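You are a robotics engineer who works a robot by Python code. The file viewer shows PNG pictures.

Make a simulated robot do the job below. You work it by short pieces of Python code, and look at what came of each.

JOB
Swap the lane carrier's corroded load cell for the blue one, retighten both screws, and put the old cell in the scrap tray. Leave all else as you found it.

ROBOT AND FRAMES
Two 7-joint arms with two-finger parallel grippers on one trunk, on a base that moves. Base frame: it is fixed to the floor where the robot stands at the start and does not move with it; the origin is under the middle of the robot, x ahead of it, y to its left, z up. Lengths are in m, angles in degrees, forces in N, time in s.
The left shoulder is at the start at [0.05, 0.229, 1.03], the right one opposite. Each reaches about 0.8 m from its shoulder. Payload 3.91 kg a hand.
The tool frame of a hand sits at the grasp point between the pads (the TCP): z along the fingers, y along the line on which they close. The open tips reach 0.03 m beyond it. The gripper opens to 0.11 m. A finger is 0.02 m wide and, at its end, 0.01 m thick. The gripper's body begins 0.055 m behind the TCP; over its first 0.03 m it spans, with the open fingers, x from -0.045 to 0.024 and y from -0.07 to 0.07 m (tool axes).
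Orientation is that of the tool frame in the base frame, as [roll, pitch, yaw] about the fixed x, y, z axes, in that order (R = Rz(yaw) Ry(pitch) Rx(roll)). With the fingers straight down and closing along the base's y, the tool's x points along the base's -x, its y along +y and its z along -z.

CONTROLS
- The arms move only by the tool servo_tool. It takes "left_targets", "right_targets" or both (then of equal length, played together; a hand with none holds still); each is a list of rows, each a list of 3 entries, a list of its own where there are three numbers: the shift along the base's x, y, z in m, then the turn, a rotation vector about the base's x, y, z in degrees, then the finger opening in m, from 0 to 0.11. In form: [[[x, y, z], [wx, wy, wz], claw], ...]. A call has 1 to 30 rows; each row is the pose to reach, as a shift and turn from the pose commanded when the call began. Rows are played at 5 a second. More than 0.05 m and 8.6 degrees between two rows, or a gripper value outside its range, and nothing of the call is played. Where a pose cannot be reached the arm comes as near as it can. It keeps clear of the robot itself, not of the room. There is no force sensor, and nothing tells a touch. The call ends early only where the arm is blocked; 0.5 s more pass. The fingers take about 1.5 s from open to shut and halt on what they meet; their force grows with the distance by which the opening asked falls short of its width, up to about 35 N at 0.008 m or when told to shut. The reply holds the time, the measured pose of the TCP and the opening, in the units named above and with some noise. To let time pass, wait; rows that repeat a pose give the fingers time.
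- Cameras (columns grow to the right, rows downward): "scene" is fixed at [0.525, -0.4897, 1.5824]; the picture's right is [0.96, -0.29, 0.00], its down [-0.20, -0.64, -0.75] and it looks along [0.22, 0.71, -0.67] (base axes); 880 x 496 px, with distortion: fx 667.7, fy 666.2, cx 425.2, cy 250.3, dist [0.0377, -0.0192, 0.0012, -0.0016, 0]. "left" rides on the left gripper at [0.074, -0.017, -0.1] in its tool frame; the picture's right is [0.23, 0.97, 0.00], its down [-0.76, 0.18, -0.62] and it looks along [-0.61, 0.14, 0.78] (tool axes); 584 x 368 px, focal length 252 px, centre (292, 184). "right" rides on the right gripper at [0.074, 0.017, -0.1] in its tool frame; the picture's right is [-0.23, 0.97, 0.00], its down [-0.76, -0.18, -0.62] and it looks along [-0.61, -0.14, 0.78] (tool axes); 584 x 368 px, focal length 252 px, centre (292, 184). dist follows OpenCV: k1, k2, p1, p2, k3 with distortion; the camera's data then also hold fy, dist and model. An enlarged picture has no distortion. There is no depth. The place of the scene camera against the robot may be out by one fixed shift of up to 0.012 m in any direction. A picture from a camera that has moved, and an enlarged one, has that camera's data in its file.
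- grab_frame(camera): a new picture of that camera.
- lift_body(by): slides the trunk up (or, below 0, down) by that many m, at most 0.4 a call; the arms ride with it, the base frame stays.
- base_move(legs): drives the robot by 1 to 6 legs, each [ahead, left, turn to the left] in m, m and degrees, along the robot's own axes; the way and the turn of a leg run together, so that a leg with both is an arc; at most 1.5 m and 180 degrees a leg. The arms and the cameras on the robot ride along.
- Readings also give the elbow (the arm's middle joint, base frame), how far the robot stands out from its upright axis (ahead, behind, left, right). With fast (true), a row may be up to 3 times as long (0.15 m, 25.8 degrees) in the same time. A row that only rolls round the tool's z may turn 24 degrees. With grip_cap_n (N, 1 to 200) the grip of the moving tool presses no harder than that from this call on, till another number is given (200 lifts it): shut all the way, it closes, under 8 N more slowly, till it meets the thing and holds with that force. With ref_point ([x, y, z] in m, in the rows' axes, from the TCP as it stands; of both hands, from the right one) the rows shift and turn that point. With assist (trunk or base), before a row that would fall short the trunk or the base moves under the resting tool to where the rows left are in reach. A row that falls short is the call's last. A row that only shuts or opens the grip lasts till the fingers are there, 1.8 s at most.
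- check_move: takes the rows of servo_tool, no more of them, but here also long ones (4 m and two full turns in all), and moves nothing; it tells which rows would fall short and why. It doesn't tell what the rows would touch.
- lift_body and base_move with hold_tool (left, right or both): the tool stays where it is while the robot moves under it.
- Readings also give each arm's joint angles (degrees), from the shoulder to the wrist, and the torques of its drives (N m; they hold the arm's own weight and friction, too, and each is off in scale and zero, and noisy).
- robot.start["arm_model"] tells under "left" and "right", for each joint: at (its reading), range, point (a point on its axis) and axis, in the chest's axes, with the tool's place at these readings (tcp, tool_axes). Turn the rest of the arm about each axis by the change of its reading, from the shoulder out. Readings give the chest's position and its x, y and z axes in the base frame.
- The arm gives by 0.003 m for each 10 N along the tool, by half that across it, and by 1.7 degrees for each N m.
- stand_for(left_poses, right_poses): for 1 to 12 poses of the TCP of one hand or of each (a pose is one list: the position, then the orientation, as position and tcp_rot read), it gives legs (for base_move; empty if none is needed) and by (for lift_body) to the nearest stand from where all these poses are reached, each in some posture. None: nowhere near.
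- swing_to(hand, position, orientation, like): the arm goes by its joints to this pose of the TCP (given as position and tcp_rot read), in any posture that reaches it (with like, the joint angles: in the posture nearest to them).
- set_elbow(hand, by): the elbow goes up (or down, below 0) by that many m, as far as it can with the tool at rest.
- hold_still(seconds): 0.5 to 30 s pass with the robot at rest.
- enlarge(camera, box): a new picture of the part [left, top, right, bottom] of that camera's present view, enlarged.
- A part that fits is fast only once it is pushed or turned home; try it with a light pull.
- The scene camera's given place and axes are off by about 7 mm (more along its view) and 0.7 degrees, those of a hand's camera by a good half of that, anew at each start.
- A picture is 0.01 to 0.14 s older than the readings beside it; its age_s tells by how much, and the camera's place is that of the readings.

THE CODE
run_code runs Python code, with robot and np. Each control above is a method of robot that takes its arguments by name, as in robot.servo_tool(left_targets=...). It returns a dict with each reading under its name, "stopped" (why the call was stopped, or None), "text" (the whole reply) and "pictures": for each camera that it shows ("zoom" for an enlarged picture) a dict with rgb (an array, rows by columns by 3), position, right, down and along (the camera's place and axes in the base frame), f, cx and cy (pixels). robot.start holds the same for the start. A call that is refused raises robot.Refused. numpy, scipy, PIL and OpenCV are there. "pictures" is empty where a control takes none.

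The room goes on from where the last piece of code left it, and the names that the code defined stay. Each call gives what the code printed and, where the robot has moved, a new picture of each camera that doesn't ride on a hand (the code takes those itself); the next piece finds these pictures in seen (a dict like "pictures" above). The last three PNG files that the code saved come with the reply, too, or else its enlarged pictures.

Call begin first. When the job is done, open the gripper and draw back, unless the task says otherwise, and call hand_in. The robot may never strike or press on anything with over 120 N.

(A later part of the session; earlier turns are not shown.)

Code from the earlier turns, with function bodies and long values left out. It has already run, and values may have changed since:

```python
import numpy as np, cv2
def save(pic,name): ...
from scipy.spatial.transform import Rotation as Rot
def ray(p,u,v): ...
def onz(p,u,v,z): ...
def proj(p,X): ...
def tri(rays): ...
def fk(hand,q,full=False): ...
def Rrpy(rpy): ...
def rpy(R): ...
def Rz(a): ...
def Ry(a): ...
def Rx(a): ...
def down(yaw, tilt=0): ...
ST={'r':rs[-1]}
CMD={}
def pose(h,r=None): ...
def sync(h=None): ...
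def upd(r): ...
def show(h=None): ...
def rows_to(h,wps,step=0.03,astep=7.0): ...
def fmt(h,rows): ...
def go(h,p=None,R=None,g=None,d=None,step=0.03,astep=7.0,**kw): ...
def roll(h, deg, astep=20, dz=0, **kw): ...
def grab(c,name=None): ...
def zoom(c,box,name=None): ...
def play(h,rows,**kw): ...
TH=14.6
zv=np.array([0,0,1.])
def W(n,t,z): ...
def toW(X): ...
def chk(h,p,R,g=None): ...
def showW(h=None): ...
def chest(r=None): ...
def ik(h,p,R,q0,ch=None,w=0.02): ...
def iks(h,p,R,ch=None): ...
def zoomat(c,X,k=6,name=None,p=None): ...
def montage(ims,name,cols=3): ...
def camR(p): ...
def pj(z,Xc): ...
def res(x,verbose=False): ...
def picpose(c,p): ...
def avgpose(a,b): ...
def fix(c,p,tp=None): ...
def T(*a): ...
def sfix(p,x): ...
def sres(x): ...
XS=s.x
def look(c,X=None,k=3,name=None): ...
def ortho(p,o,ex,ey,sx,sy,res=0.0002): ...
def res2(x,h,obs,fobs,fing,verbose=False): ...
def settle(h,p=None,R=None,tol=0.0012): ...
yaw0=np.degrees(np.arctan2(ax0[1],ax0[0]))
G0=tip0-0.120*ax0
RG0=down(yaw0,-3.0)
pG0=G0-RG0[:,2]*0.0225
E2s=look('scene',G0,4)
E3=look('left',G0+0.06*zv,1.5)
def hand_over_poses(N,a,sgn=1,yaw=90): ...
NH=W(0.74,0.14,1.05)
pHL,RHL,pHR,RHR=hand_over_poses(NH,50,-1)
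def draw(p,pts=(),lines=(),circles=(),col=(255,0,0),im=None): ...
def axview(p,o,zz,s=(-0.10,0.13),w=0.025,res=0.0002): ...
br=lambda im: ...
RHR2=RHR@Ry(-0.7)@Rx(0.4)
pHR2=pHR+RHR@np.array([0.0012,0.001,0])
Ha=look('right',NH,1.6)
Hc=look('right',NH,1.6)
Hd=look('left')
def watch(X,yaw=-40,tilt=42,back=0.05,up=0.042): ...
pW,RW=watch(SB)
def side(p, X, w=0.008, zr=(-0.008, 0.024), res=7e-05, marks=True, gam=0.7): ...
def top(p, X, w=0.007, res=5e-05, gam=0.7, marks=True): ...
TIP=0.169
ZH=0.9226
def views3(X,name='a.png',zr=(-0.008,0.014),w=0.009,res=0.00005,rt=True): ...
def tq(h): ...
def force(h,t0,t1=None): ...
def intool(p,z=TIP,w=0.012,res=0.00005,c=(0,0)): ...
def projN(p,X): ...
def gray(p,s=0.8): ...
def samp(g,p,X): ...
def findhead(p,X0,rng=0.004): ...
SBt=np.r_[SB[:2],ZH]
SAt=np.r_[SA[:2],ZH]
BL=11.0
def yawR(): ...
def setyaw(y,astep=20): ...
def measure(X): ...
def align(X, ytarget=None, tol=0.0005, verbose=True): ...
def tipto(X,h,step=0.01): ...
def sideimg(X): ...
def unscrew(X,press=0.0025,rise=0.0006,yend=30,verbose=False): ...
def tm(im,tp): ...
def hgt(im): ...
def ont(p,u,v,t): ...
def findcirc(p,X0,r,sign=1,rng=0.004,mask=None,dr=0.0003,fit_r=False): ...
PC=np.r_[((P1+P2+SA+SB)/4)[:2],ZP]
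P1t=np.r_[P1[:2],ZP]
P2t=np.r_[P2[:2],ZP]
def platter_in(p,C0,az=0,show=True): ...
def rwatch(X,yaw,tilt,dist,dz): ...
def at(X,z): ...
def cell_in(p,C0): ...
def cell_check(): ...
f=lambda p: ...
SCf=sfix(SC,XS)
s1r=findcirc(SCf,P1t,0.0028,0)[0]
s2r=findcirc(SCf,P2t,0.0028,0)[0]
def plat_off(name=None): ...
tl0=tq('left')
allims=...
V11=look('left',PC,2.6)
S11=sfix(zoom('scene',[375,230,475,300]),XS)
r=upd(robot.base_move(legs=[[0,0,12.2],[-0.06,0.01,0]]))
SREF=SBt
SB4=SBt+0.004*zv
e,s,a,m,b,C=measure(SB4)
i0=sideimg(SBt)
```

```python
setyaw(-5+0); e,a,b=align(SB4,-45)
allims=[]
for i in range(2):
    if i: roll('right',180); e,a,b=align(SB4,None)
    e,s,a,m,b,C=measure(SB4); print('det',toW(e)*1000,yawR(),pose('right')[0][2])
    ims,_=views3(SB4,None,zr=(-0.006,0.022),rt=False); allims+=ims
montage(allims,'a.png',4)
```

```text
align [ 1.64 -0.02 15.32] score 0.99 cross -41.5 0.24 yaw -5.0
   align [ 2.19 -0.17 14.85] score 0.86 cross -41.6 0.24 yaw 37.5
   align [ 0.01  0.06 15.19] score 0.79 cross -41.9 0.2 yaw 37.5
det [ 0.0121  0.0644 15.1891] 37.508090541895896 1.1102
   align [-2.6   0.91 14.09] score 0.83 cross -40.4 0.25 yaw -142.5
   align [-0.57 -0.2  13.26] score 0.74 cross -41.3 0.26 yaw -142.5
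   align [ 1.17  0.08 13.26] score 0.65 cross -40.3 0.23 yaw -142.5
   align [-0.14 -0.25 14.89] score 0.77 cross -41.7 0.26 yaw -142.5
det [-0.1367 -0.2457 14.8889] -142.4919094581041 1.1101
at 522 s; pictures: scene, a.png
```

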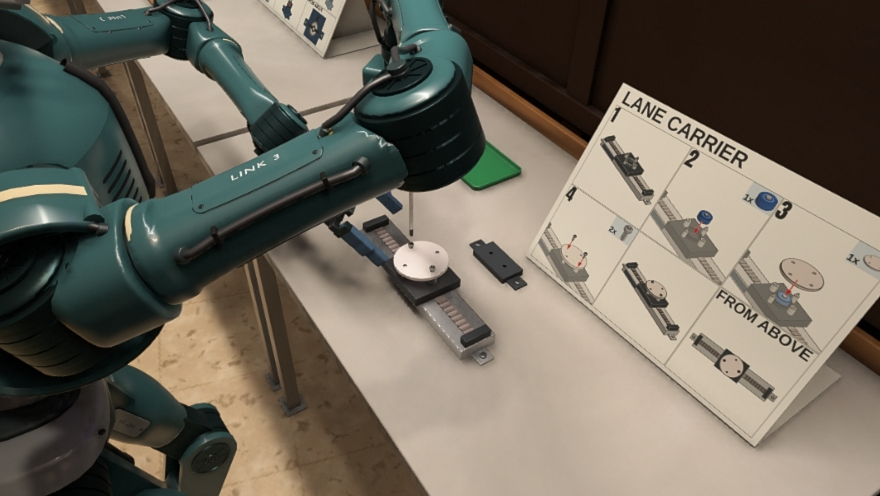

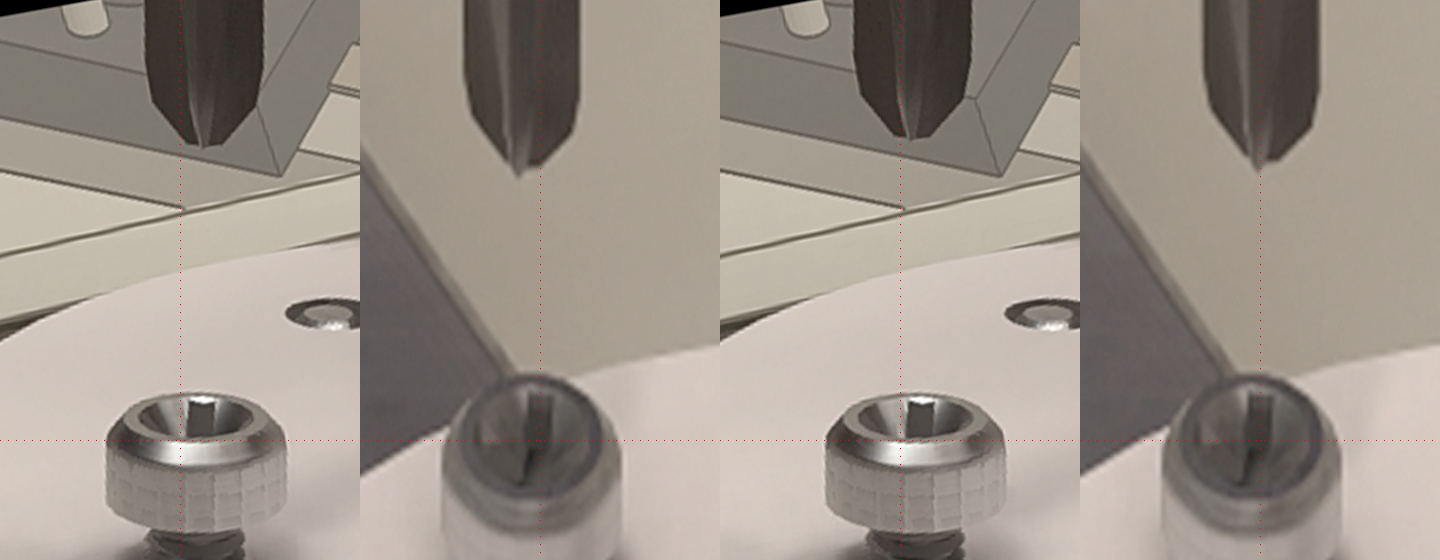

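```python
TIPV=np.array([0.0002,-0.00025,0.170]); TIP=0.1695
def align(X,ytarget=None,tol=0.0006,verbose=True):
    for it in range(6):
        e,s,a,m,b,C=measure(X)
        if verbose: print('   align',np.round(toW(e)*1000,2),'score',round(s,2),'cross',round(a,1),round(m,2),'yaw',round(yawR(),1))
        if s<0.4: raise RuntimeError('head not found')
        if ytarget is not None:
            y=(a-BL-ytarget)%90+ytarget
            if it>0: y=yawR()+((a-BL-yawR()+45)%90-45)
            if abs(y-yawR())>3 and m>0.06: setyaw(y); continue
        if np.linalg.norm(e[:2])<tol: return e,a,b
        go('right',d=[-0.8*e[0],-0.8*e[1],0])
    return e,a,b
def seat(X,press=0.0025,verbose=False):
    tipto(X,0.013)
    y=yawR()+5; setyaw((y+50)%90-50); e,a,b=align(X,-50,verbose=verbose)
    t0=tq('right'); tipto(X,0.002); tipto(X,-0.003-press,step=0.003)
    return e,a,pose('right')[0][2]-TIP,force('right',t0)
def screwin(X,deg=275,press=0.0025):
    e,a,zs,f1=seat(X,press); deg=min(deg,yawR()+288); rise=-0.0008*deg/360; t7s=tq('right')[6]
    roll('right',deg,astep=10,dz=rise); i2=sideimg(SREF); ze=pose('right')[0][2]-TIP; t7=tq('right')[6]
    tipto(X,0.013+rise,step=0.005); i3=sideimg(SREF)
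    e2,s,a2,m,b,C=measure(X+rise*zv)
    print('stroke',round(deg),'cross',round(a,1),'->',round(a2,1),'expected',round((a-deg+5+45)%90-45,1),'tip z',round(zs,4),round(ze,4),'F',np.round(f1,1),'t7',t7s,t7,'yaw',round(yawR(),1),'q7',ST['r']['right_joint angles'][6],'start off',np.round(toW(e)*1000,1),'end off',np.round(toW(e2)*1000,1),'score',round(s,2))
    return [i2,i3],deg-5
tp_pin=i0[8:40,185:229].copy(); tp_head=i0[112:180,56:196].copy()
def hgt(im):
    a,m1=tm(cv2.copyMakeBorder(im[:80],0,0,0,30,cv2.BORDER_REPLICATE),tp_pin); b,m2=tm(im,tp_head); return np.round((a-b-np.array([129,-104]))*0.07,2),round(m1,2),round(m2,2)
print(hgt(i0))
left={'B':1800,'A':1800}
allims=[]
for i in range(2):
    ims,d=screwin(SBt+zv*left['B']/360*0.0008); left['B']-=d; allims+=ims; print(hgt(ims[1]))
montage([i0]+allims,'a.png',5)
```

```text
(array([0., 0.]), 1.0, 1.0)
stroke 275 cross -42.1 -> 44.2 expected -42.1 tip z 0.9242 0.9238 F [-0.7  0.8 -5.8] t7 0.2 0.18 yaw -238.9 q7 121.2 start off [ 0.3 -0.2 12.3] end off [ 0.4 -0.1 13.2] score 0.9
(array([ 0.  , -0.56]), 0.97, 0.93)
stroke 275 cross 44.2 -> 41.0 expected 44.2 tip z 0.9222 0.9218 F [-1.3 -0.1 -3. ] t7 0.13 0.18 yaw -242.2 q7 125.2 start off [-0.   0.6 13. ] end off [-0.5 -0.1 13. ] score 0.93
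(array([ 0.  , -1.26]), 0.99, 0.85)
at 549 s; pictures: scene, a.png
```

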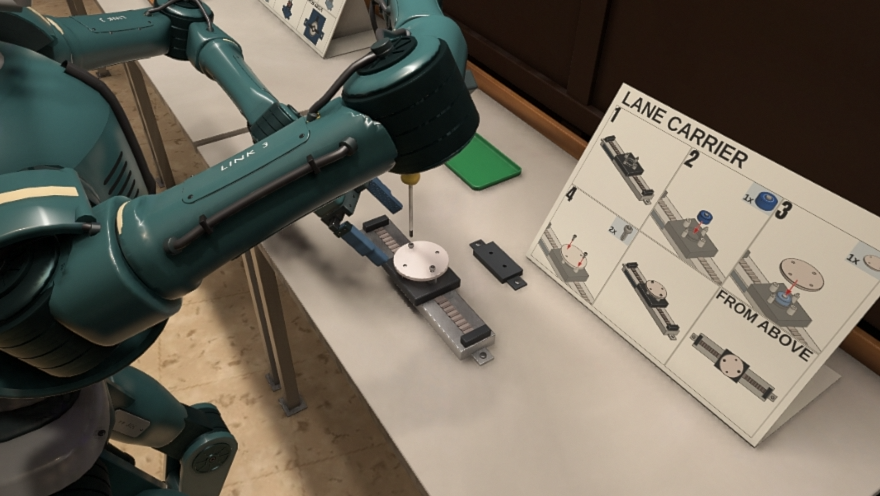

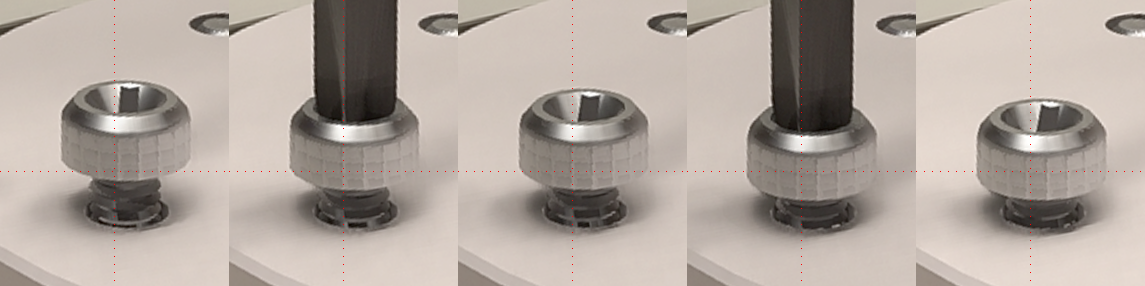

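```python
allims=[]
for i in range(3):
    ims,d=screwin(SBt+zv*left['B']/360*0.0008); left['B']-=d; allims+=ims[1:]; print(hgt(ims[1]))
tipto(SBt,0.03); go('right',d=SAt-SBt,step=0.015); SREF=SAt; allims.append(sideimg(SAt))
for i in range(2):
    ims,d=screwin(SAt+zv*left['A']/360*0.0008); left['A']-=d; allims+=ims[1:]
print(left); montage(allims,'a.png',6)
```

```text
stroke 275 cross 41.2 -> 39.8 expected 41.2 tip z 0.9223 0.9212 F [ 1.7  1.9 -7.2] t7 0.1 0.18 yaw -242.2 q7 126.1 start off [ 0.1  0.4 12.3] end off [-0.7  0.2 13.2] score 1.0
(array([ 0.07, -1.89]), 0.98, 0.77)
stroke 275 cross 40.7 -> 35.7 expected 40.7 tip z 0.9217 0.9206 F [ 1.8  1.  -5.6] t7 0.1 0.15 yaw -245.8 q7 130.6 start off [-0.   0.3 13.6] end off [-1.2  0.5 13.5] score 1.11
(array([ 0.  , -2.52]), 0.99, 0.71)
stroke 275 cross 36.3 -> 32.0 expected 36.3 tip z 0.9206 0.9195 F [-1.4  0.1 -6.1] t7 0.13 0.14 yaw -250.0 q7 135.5 start off [-0.4 -0.  12.7] end off [-0.6 -0.9 13.8] score 1.13
(array([ 0.07, -3.15]), 0.98, 0.69)
stroke 275 cross 10.2 -> 7.7 expected 10.2 tip z 0.9236 0.9227 F [-0.4  0.5 -5.7] t7 0.15 0.14 yaw -274.5 q7 156.6 start off [-0.3  0.  11.8] end off [-0.5 -0.5 13.6] score 0.9
stroke 275 cross 7.2 -> 4.5 expected 7.2 tip z 0.9225 0.9223 F [-1.2  0.2 -7.4] t7 0.21 0.15 yaw -278.6 q7 161.5 start off [-0.1  0.  12.2] end off [ 0.8  1.2 13.3] score 1.0
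{'B': 450, 'A': 1260}
at 622 s; pictures: scene, a.png
```

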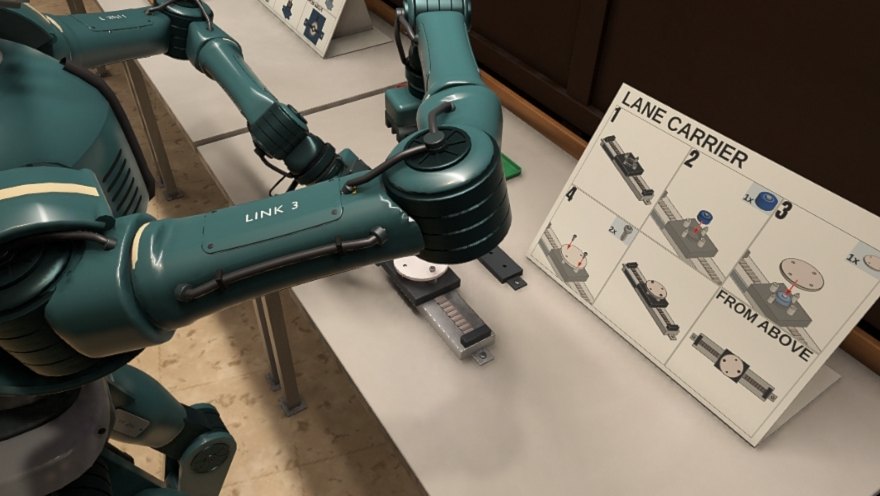

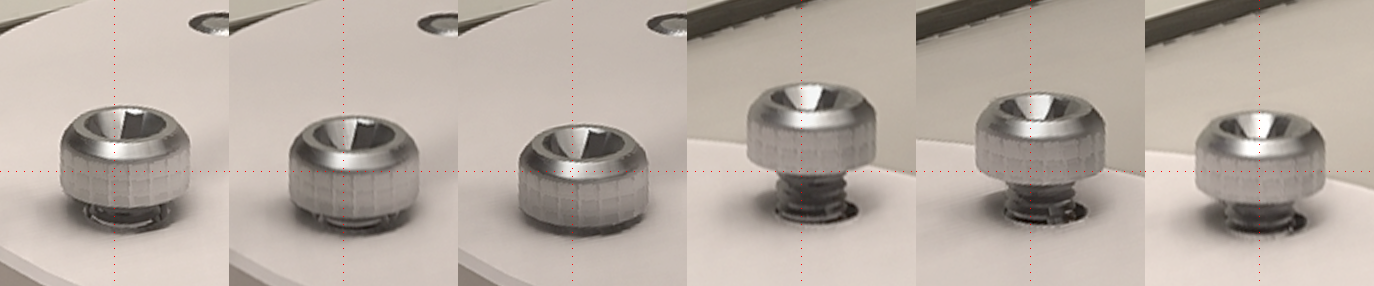

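```python
allims=[]
for i in range(3):
    ims,d=screwin(SAt+zv*left['A']/360*0.0008); left['A']-=d; allims+=ims[1:]
e,s,a,m,b,C=measure(SAt+0.001*zv)
print(left); montage(allims+[intool(b,res=0.00008)],'a.png',4)
```

```text
stroke 275 cross 4.4 -> 2.4 expected 4.4 tip z 0.9231 0.9215 F [-0.6 -0.5 -3.2] t7 0.14 0.15 yaw -281.9 q7 165.0 start off [-0.3  0.4 13.2] end off [-0.   0.4 12.5] score 0.99
stroke 275 cross 1.7 -> -0.2 expected 1.7 tip z 0.9229 0.9216 F [-1.6  1.3 -4. ] t7 0.17 0.14 yaw -281.9 q7 165.3 start off [ 0.5  0.1 12.8] end off [ 0.1 -0.6 12.9] score 1.04
stroke 275 cross -0.9 -> -3.0 expected -0.9 tip z 0.9215 0.9211 F [-0.3 -1.7 -5.1] t7 0.12 0.14 yaw -287.1 q7 171.2 start off [ 0.2 -0.5 13.2] end off [ 0.9 -0.3 11.4] score 1.15
{'B': 450, 'A': 450}
at 664 s; pictures: scene, a.png
```

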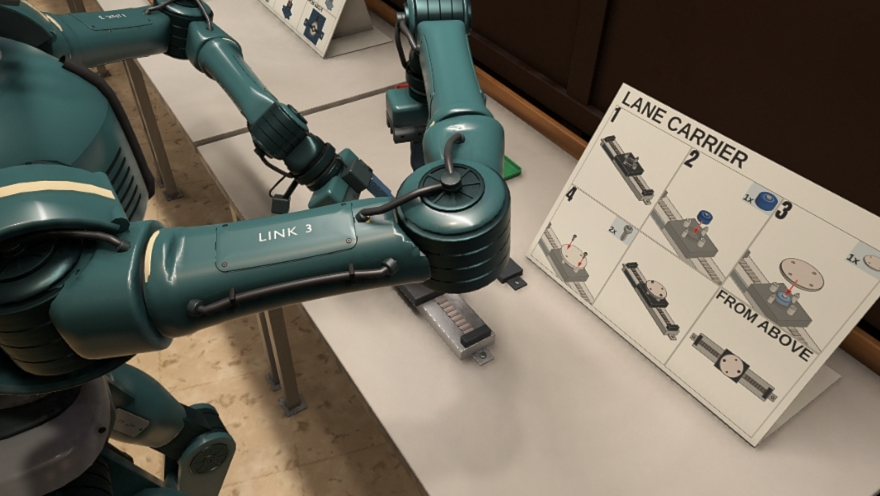

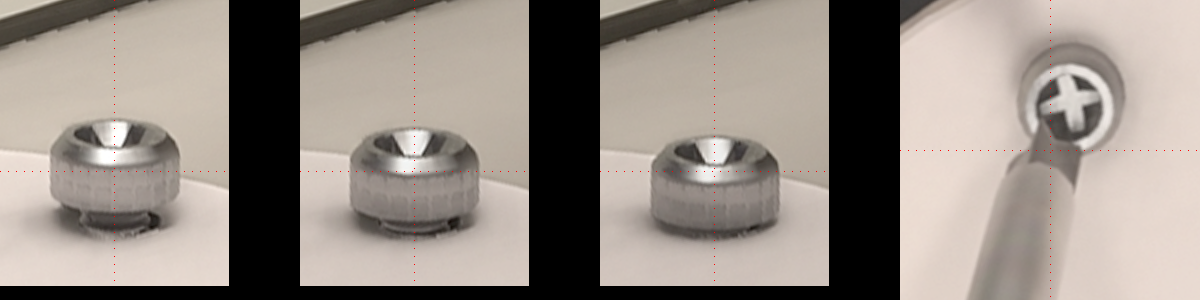

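```python
def lag(): 
    P,R=pose('right'); return np.degrees(Rot.from_matrix(CMD['right'][1].T@R).as_rotvec()[2])
def monitored(X,maxdeg,stepdeg=10,lim=0.30,press=0.0035,doseat=True):
    if doseat:
        e,a,zs,f1=seat(X,press); print('seated: cross',round(a,1),'yaw',round(yawR(),1),'z',round(zs,4),'F',np.round(f1,1),'t7',tq('right')[6])
    done=0; log=[]
    while done<maxdeg and yawR()-stepdeg>-282:
        roll('right',stepdeg,astep=5,dz=-0.0008*stepdeg/360); done+=stepdeg
        log.append((done,tq('right')[6],round(lag(),1),round((pose('right')[0][2]-TIP-ZH)*1000,1),ST['r']['right_finger_gap']))
        if log[-1][1]>lim: break
    print(' '.join(f'{l[0]}:{l[1]:.2f}/{l[2]}/{l[3]}' for l in log),'gap',log[-1][4])
    return done
d=monitored(SAt+zv*left['A']/360*0.0008,260); left['A']-=d-3
i2=sideimg(SREF); b=look('right',SAt,6)
montage([i2,intool(b,res=0.00008)],'a.png',2); print(left)
```

```text
seated: cross -3.1 yaw -12.1 z 0.9208 F [ 0.6  1.8 -6. ] t7 0.13
10:0.16/0.1/-1.9 20:0.20/0.1/-1.6 30:0.16/-0.2/-3.6 40:0.11/0.1/-3.6 50:0.18/0.2/-2.5 60:0.15/-0.0/-1.6 70:0.17/0.1/-1.6 80:0.15/0.2/-1.6 90:0.16/-0.0/-1.6 100:0.18/-0.2/-1.7 110:0.15/-0.0/-1.7 120:0.16/-0.3/-2.5 130:0.15/-0.0/-2.5 140:0.13/-0.0/-2.1 150:0.15/-0.3/-2.2 160:0.16/-0.0/-2.2 170:0.16/-0.2/-2.3 180:0.14/-0.1/-2.3 190:0.13/0.1/-3.2 200:0.17/0.1/-3.2 210:0.17/0.1/-3.2 220:0.08/-0.1/-3.2 230:0.15/-0.2/-3.2 240:0.11/-0.0/-2.0 250:0.16/-0.4/-3.9 260:0.17/-0.4/-2.3 gap 0.0289
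{'B': 450, 'A': 193}
at 692 s; pictures: scene, a.png
```

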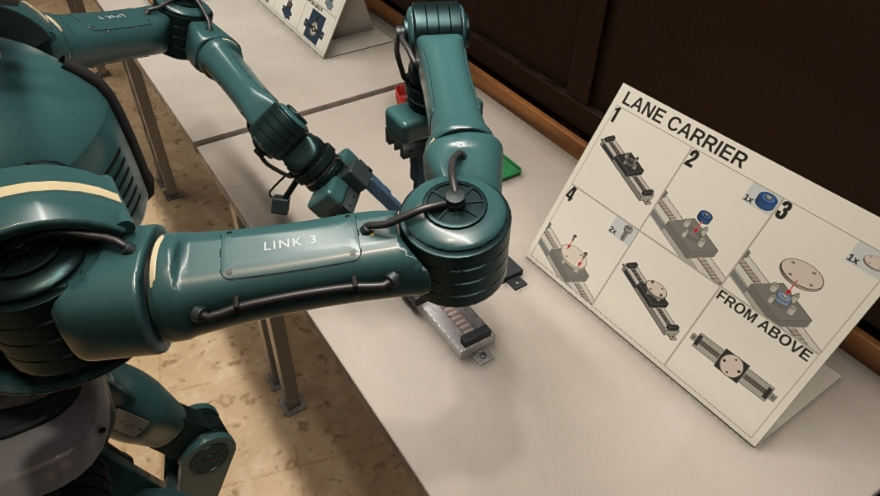

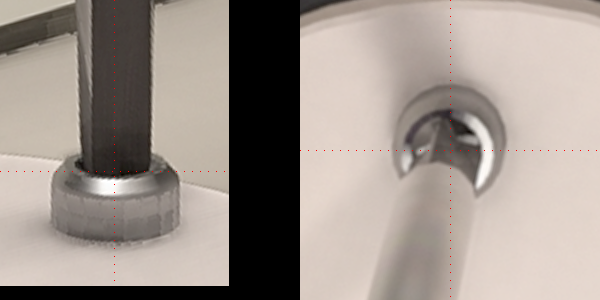

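```python
tipto(SAt,0.013,step=0.005)
d=monitored(SAt+zv*0.0004,260,stepdeg=6,lim=0.28); left['A']-=d-3
i2=sideimg(SREF); b=look('right',SAt,6)
montage([i2,intool(b,res=0.00008)],'a.png',2); print(left,yawR())
```

```text
seated: cross 12.1 yaw 2.9 z 0.9194 F [-0.2  1.  -7.3] t7 0.17
6:0.18/-0.4/-3.2 12:0.16/-0.1/-3.2 18:0.17/-0.3/-3.3 24:0.16/-0.1/-3.3 30:0.17/-0.0/-3.3 36:0.18/-0.2/-3.8 42:0.12/-0.5/-3.3 48:0.15/-0.3/-1.3 54:0.17/0.1/-2.8 60:0.14/-0.1/-2.8 66:0.16/-0.0/-2.9 72:0.15/-0.3/-3.6 78:0.18/-0.3/-2.9 84:0.16/-0.1/-2.9 90:0.11/-0.0/-2.8 96:0.16/-0.3/-2.7 102:0.11/0.2/-2.7 108:0.17/0.1/-2.7 114:0.18/-0.1/-2.8 120:0.16/-0.1/-2.8 126:0.16/-0.3/-2.8 132:0.12/-0.0/-4.2 138:0.18/-0.4/-3.3 144:0.06/0.1/-3.3 150:0.18/-0.2/-3.3 156:0.17/-0.1/-3.5 162:0.18/-0.0/-3.6 168:0.18/-0.0/-2.7 174:0.22/-0.4/-2.7 180:0.21/-0.2/-2.7 186:0.18/-0.1/-2.7 192:0.16/-0.1/-2.7 198:0.23/-0.3/-2.7 204:0.21/-0.2/-2.7 210:0.23/-0.1/-2.7 216:0.24/-0.1/-2.7 222:0.23/-0.4/-2.7 228:0.22/-0.2/-2.7 234:0.25/-0.2/-2.1 240:0.25/-0.5/-2.1 246:0.20/-0.3/-4.0 252:0.23/-0.5/-4.0 258:0.25/-0.6/-4.0 264:0.30/-0.6/-4.0 gap 0.0289
{'B': 450, 'A': -68} -261.1368627153553
at 734 s; pictures: scene, a.png
```

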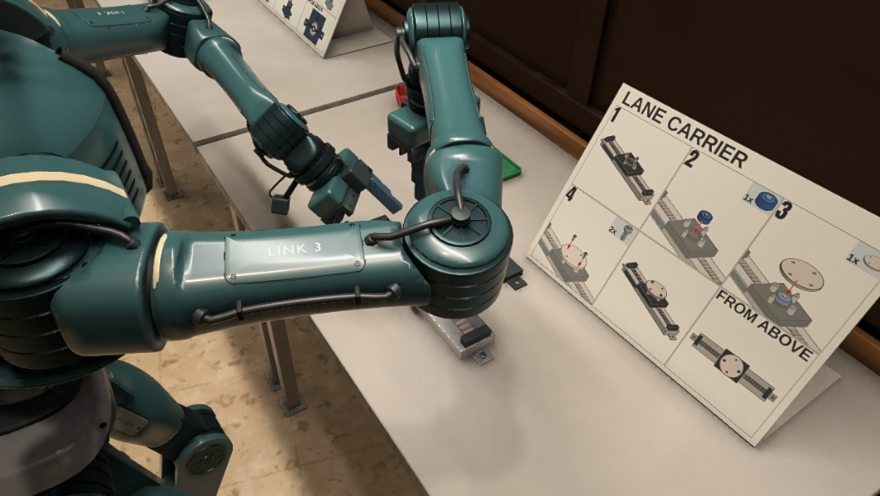

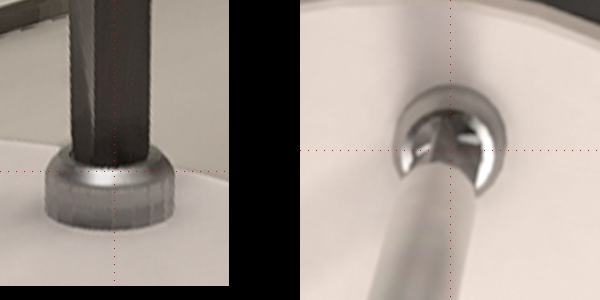

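```python
roll('right',-3); tipto(SAt,0.013,step=0.005)
d=monitored(SAt,100,stepdeg=4,lim=0.42,press=0.0045); left['A']-=d-3
i2=sideimg(SREF); b=look('right',SAt,6)
montage([i2,intool(b,res=0.00008)],'a.png',2); print(left,yawR())
```

```text
seated: cross 23.9 yaw 12.9 z 0.9197 F [ 0.1 -0.4 -8.4] t7 0.12
4:0.18/-0.1/-2.8 8:0.28/-0.4/-2.9 12:0.31/-0.6/-2.9 16:0.30/-0.4/-2.9 20:0.22/-0.4/-2.9 24:0.32/-0.7/-2.9 28:0.34/-0.7/-2.9 32:0.32/-0.3/-2.9 36:0.35/-0.2/-2.9 40:0.36/-0.9/-2.9 44:0.29/-0.4/-2.9 48:0.37/-0.2/-2.9 52:0.39/-0.4/-2.9 56:0.38/-0.7/-2.9 60:0.34/-0.4/-2.9 64:0.43/-0.7/-2.9 gap 0.0289
{'B': 450, 'A': -129} -51.098137040788416
at 751 s; pictures: scene, a.png
```

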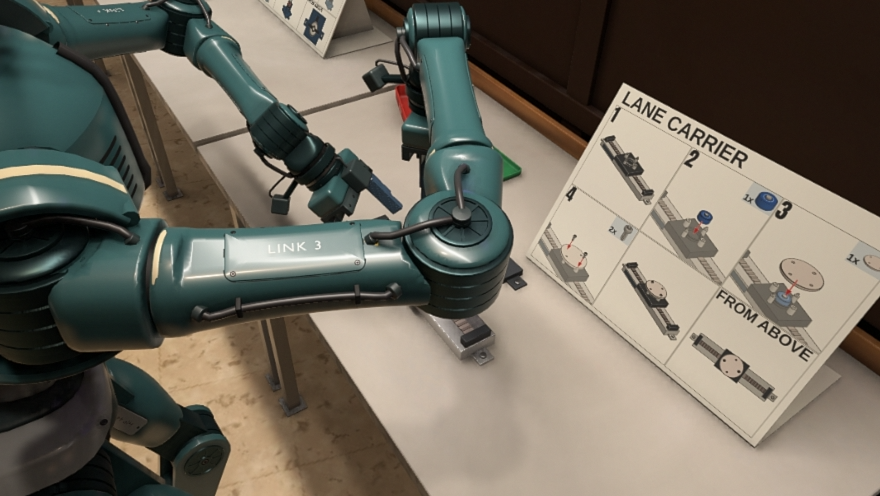

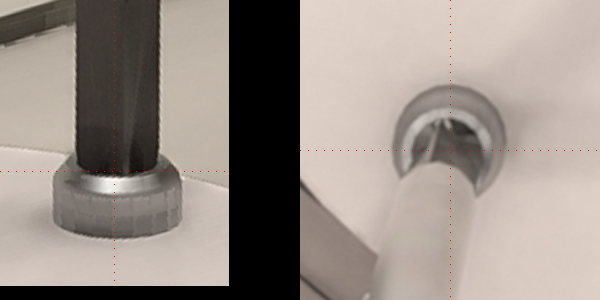

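```python
roll('right',-3); tipto(SAt,0.015,step=0.005); e,s,a,m,b,C=measure(SAt); print('A cross',a,'expected',23.9-62+90*0); crossA=a
tipto(SAt,0.03); go('right',d=SBt-SAt,step=0.015); SREF=SBt
ims,d=screwin(SBt+zv*left['B']/360*0.0008); left['B']-=d; print(hgt(ims[1]))
d=monitored(SBt+zv*0.0004,260,stepdeg=8,lim=0.30,press=0.004); left['B']-=d-3
i2=sideimg(SREF); b=look('right',SBt,6)
montage(ims+[i2,intool(b,res=0.00008)],'a.png',4); print(left,yawR())
```

```text
A cross -36.37947607925786 expected -38.1
stroke 275 cross 32.0 -> 31.5 expected 32.0 tip z 0.9199 0.9204 F [-0.3 -0.7  0.4] t7 0.07 0.17 yaw -252.6 q7 140.6 start off [ 0.1  0.5 13.4] end off [ 0.3 -0.  14.9] score 1.3
(array([-0.63, -3.78]), 0.88, 0.82)
seated: cross 31.3 yaw 22.4 z 0.9205 F [-0.8 -0.3 -4.2] t7 0.14
8:0.17/-0.3/-2.1 16:0.20/-0.3/-2.2 24:0.16/-0.4/-2.2 32:0.21/0.0/-2.2 40:0.17/-0.3/-3.8 48:0.16/0.0/-2.0 56:0.18/0.0/-3.1 64:0.16/-0.3/-3.1 72:0.15/-0.1/-3.1 80:0.17/-0.1/-3.1 88:0.17/-0.1/-2.2 96:0.18/-0.2/-3.7 104:0.16/-0.3/-3.7 112:0.16/-0.3/-3.6 120:0.16/-0.2/-3.6 128:0.17/-0.2/-3.4 136:0.14/-0.3/-2.6 144:0.17/0.0/-2.6 152:0.21/-0.1/-2.6 160:0.21/-0.2/-3.7 168:0.18/-0.5/-3.1 176:0.21/-0.3/-3.5 184:0.24/-0.1/-3.5 192:0.22/-0.1/-3.5 200:0.25/-0.4/-3.5 208:0.27/-0.2/-3.7 216:0.23/-0.1/-3.7 224:0.28/-0.4/-3.7 232:0.26/-0.3/-2.4 240:0.32/-0.3/-2.4 gap 0.0289
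{'B': -57, 'A': -129} -217.59685510518617
at 799 s; pictures: scene, a.png
```

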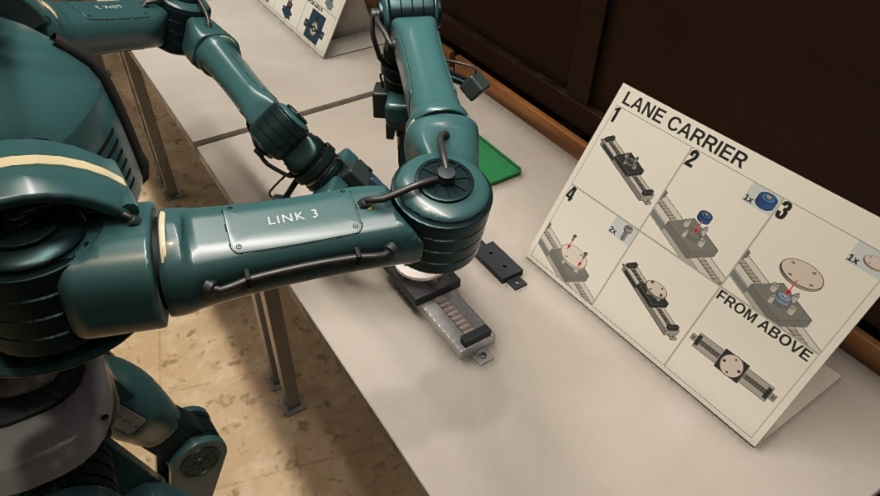

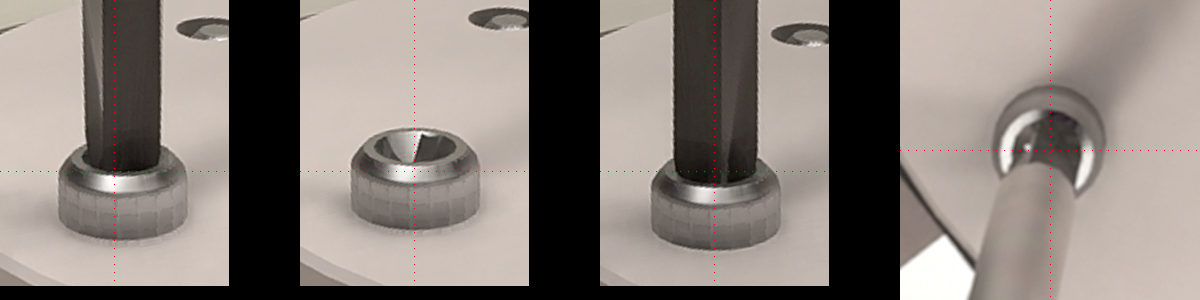

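```python
go('right',d=[0,0,-0.0008])
d=monitored(SBt,64,stepdeg=4,lim=0.42,doseat=False); left['B']-=d; print(left,yawR())
roll('right',-3); tipto(SBt,0.015,step=0.005); e,s,a,m,b,C=measure(SBt); print('B cross',a); crossB=a
tipto(SBt,0.06); setyaw(-60); go('right',W(0.68,-0.33,1.12)); showW('right')
S12=sfix(zoom('scene',[375,230,475,300]),XS); save(S12,'b.png')
print(toW(findcirc(S12,P1t,0.0028,0)[0]-s1r)*1000,toW(findcirc(S12,P2t,0.0028,0)[0]-s2r)*1000)
ims=[]
for X in (SBt,SAt):
    ims+=[side(SCf,X,0.008,(-0.010,0.007),0.00005)[0],side(S12,X,0.008,(-0.010,0.007),0.00005)[0]]
for X in (SBt,SAt): ims.append(side(look('left',X,6),X,0.008,(-0.010,0.007),0.00005)[0])
montage(ims,'a.png',4)
```

```text
4:0.31/-0.4/-2.4 8:0.36/-0.2/-2.4 12:0.35/-0.5/-2.4 16:0.34/-0.7/-2.4 20:0.35/-0.5/-2.4 24:0.34/-0.6/-2.5 28:0.36/-0.3/-2.5 32:0.36/-0.3/-2.5 36:0.39/-0.5/-2.5 40:0.36/-0.8/-2.5 44:0.39/-0.5/-2.5 48:0.42/-0.5/-2.5 52:0.39/-0.7/-2.5 56:0.39/-0.8/-3.1 60:0.40/-0.7/-3.1 64:0.41/-0.5/-3.1 gap 0.0289
{'B': -121, 'A': -129} -281.59685510518614
B cross 3.7536897015570787
right W [ 0.6806 -0.3266  1.1202] [179.9, 0.1, 134.7] gap 0.0289 q [88.1, 78.7, -75.3, 109.3, -86.2, 102.2, -88.9] err mm [0.6 3.4 0.2]
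[0.3617 0.2778 0.    ] [0.4274 0.054  0.    ]
at 818 s; pictures: scene, b.png, a.png
```

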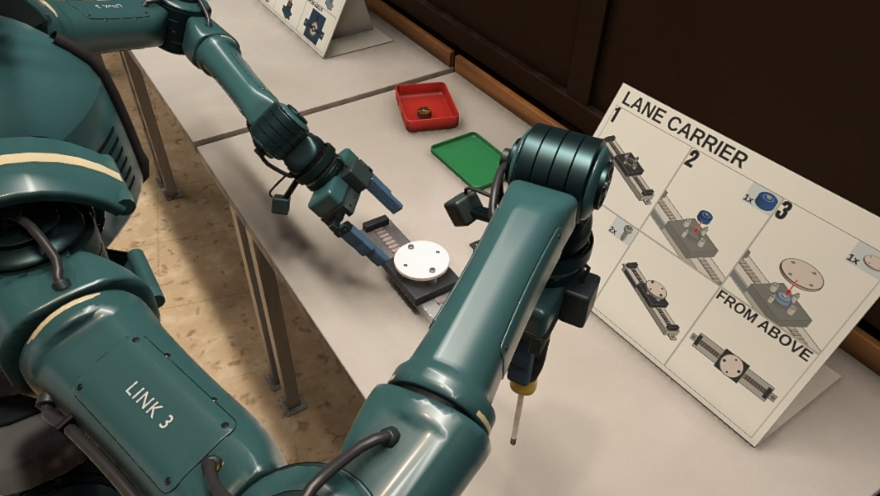

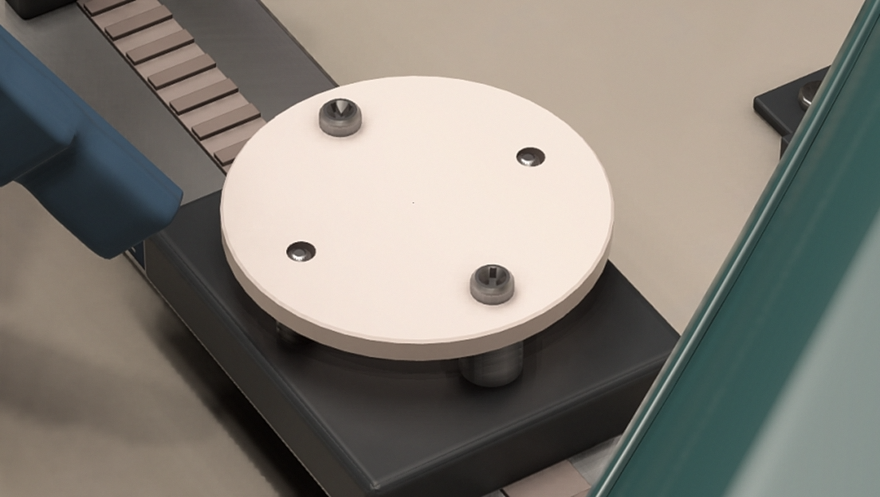

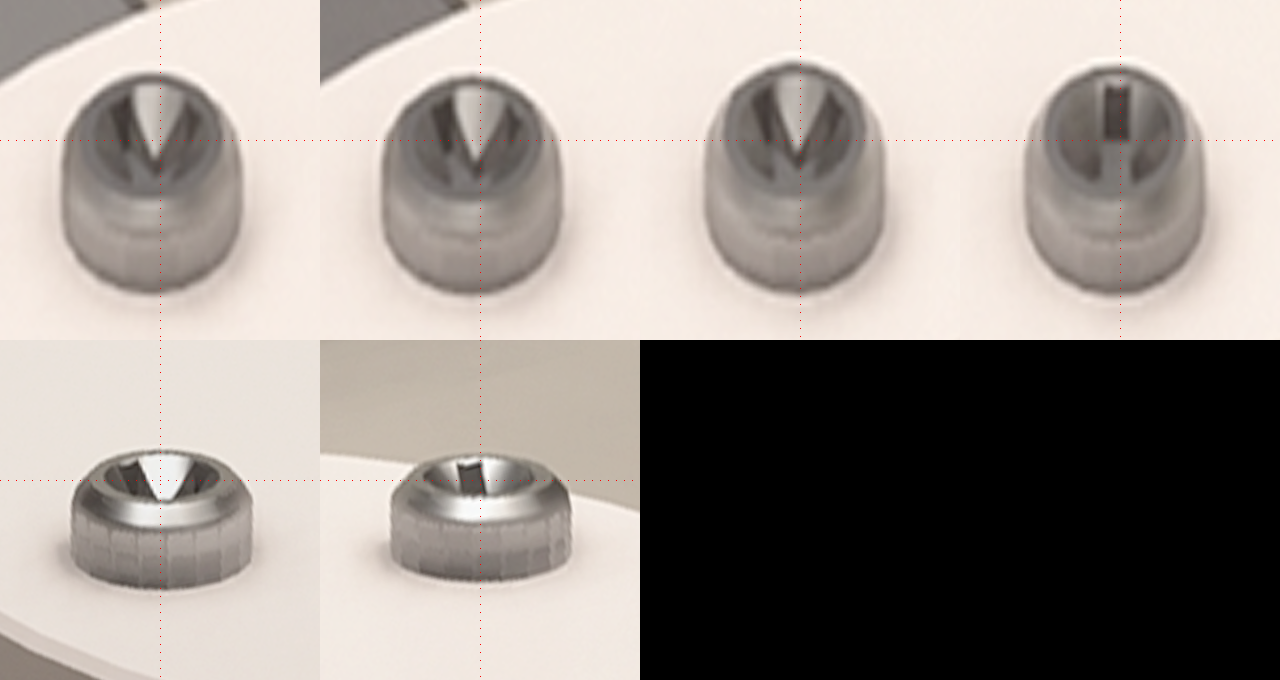

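```python
go('left',pW+W(-0.03,0.05,0.07),RW,step=0.015); go('left',W(0.70,0.30,1.08),down(TH+10,10),g=0.055); go('left',W(0.72,0.32,1.13),down(TH+90,-20))
go('right',W(0.72,-0.15,1.17),down(TH-10)); go('right',W(0.74,0.02,1.15),RHR2); go('right',pHR2,RHR2,step=0.015); showW('right')
go('left',pHL-0.07*RHL[:,2],RHL,step=0.02); upd(robot.hold_still(seconds=.5)); showW()
Hd2=look('left'); Hc2=look('right',NH,1.6)
montage([Hc2,Hd2,Hc,Hd],'a.png',2)
```

```text
right W [0.7415 0.109  1.0898] [140.6, 0.6, -166.1] gap 0.0289 q [78.9, 27.3, -77.0, 99.2, -85.5, 61.8, -111.7] err mm [2.7 0.4 0.9]
left W [0.743  0.2119 1.1087] [180.0, -50.0, -75.5] gap 0.0552 q [80.8, 58.4, -79.3, 103.5, -55.2, 60.6, -54.8] err mm [ 3.   1.8 -0.1]
right W [0.7406 0.1082 1.09  ] [140.5, 0.7, -166.0] gap 0.0289 q [80.3, 27.4, -77.9, 99.2, -84.4, 61.3, -111.6] err mm [ 1.8 -0.4  1.1]
at 834 s; pictures: scene, a.png
```

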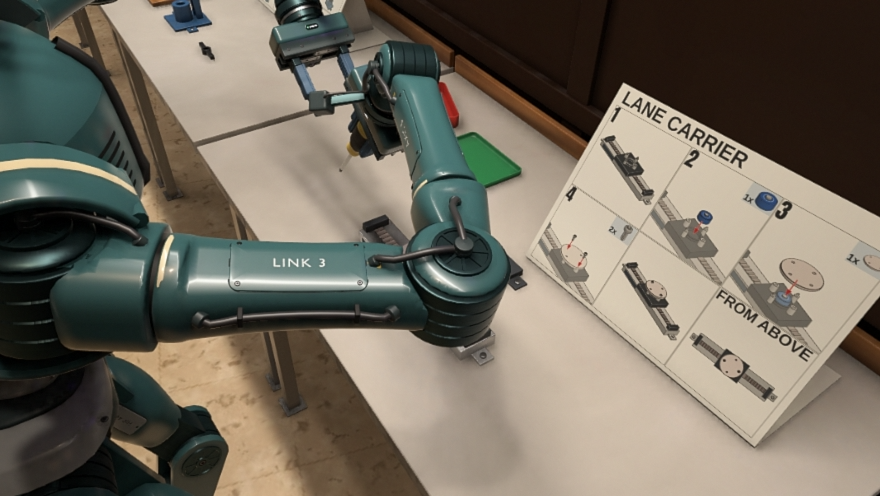

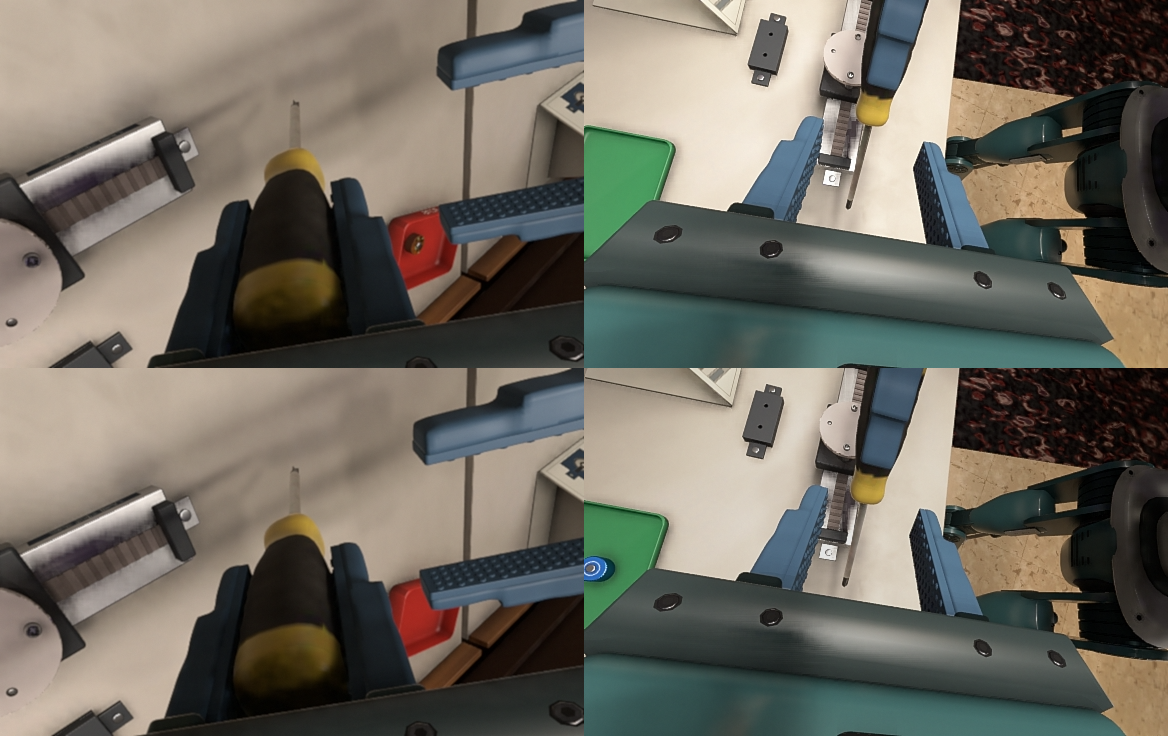

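```python
go('left',pHL+W(-0.001,-0.0005,0),RHL,step=0.01); upd(robot.hold_still(seconds=.5)); showW()
h1=look('left'); 
go('left',g=0.034); go('left',g=0.0,grip_cap_n=200); upd(robot.hold_still(seconds=.7)); showW('left')
h2=look('left'); h3=look('right',NH,1.6)
montage([h1,h2,h3,Ha],'a.png',2)
```

```text
left W [0.7403 0.1552 1.062 ] [-179.9, -49.8, -75.3] gap 0.0552 q [76.9, 51.2, -82.7, 104.5, -62.5, 51.8, -50.4] err mm [ 1.3 -0.8 -1.8]
right W [0.7406 0.1082 1.0901] [140.6, 0.6, -166.1] gap 0.0289 q [80.3, 27.4, -77.9, 99.2, -84.4, 61.3, -111.6] err mm [ 1.8 -0.4  1.2]
left W [0.7414 0.1559 1.0627] [-179.9, -49.8, -75.3] gap 0.0261 q [76.9, 51.2, -82.7, 104.4, -62.6, 51.7, -50.3] err mm [ 2.4 -0.  -1.1]
at 839 s; pictures: scene, a.png
```

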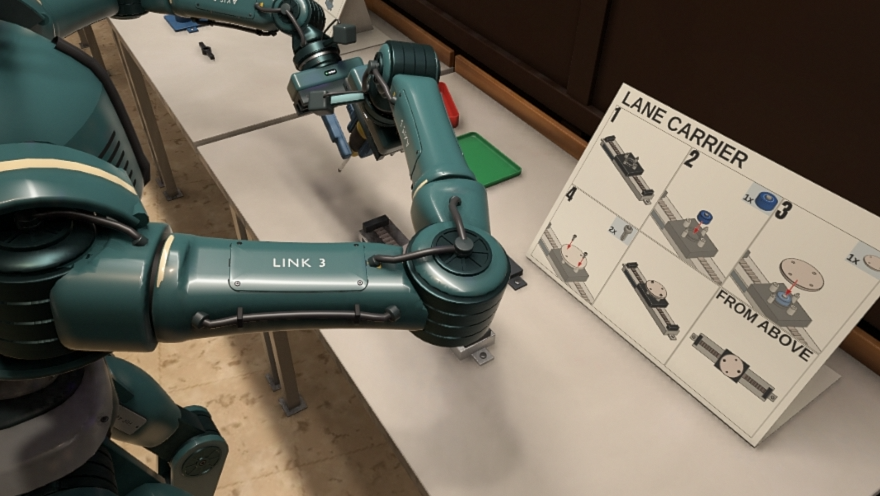

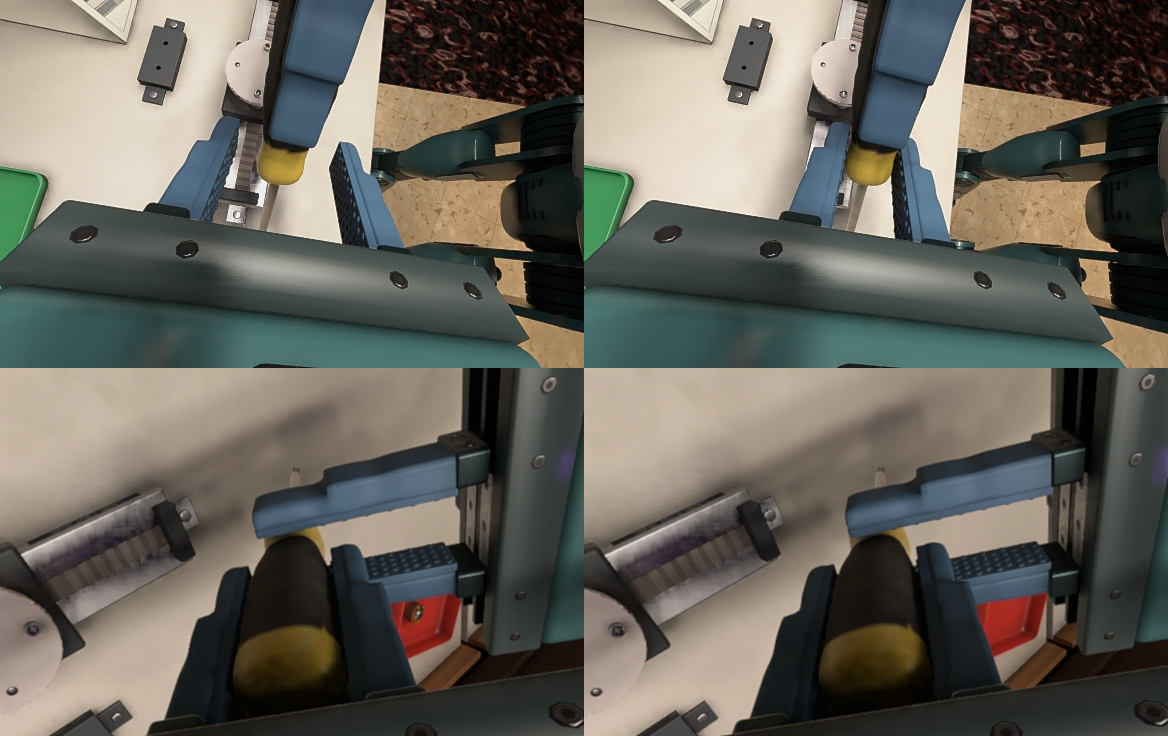

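```python
go('left',g=0.04); go('left',d=-0.0035*RHL[:,2]); go('left',g=0.0); upd(robot.hold_still(seconds=.7)); showW('left')
h3=look('right',NH,1.6)
go('right',g=0.06); upd(robot.hold_still(seconds=.5)); go('right',d=-0.09*RHR2[:,2],step=0.012); showW()
go('right',W(0.70,-0.20,1.14),down(TH-10))
go('left',W(0.75,0.26,1.09),down(TH+90),astep=5); go('left',W(0.75,0.32,1.05),down(yaw0+20),astep=6); go('left',pG0+0.06*zv,RG0,astep=5); go('left',pG0+0.015*zv,step=0.008); upd(robot.hold_still(seconds=.5)); showW('left')
e1=look('left',G0+0.015*zv,1.5); e2=look('scene',G0,4)
montage([h3,e1,E3],'a.png',3); montage([e2,E2s],'b.png',2)
```

```text
left W [0.7409 0.1572 1.0644] [-179.8, -49.8, -75.3] gap 0.0262 q [77.1, 51.7, -82.5, 104.6, -62.4, 52.0, -50.3] err mm [ 1.9 -1.4 -1.7]
left W [0.739  0.1593 1.0648] [-179.9, -49.8, -75.3] gap 0.0262 q [77.1, 51.6, -82.5, 104.6, -62.3, 52.1, -50.3] err mm [ 0.   0.6 -1.3]
right W [0.7387 0.051  1.1598] [140.6, 0.6, -165.8] gap 0.0595 q [85.3, 35.7, -71.3, 102.5, -75.2, 69.8, -114.1] err mm [ 1.  -0.2  1.5]
left W [0.759  0.3485 0.9088] [-180.0, -3.0, -174.7] gap 0.0262 q [78.7, 50.2, -99.8, 90.7, -96.1, 74.3, -147.6] err mm [-0.5 -1.6  0.6]
at 856 s; pictures: scene, a.png, b.png
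```

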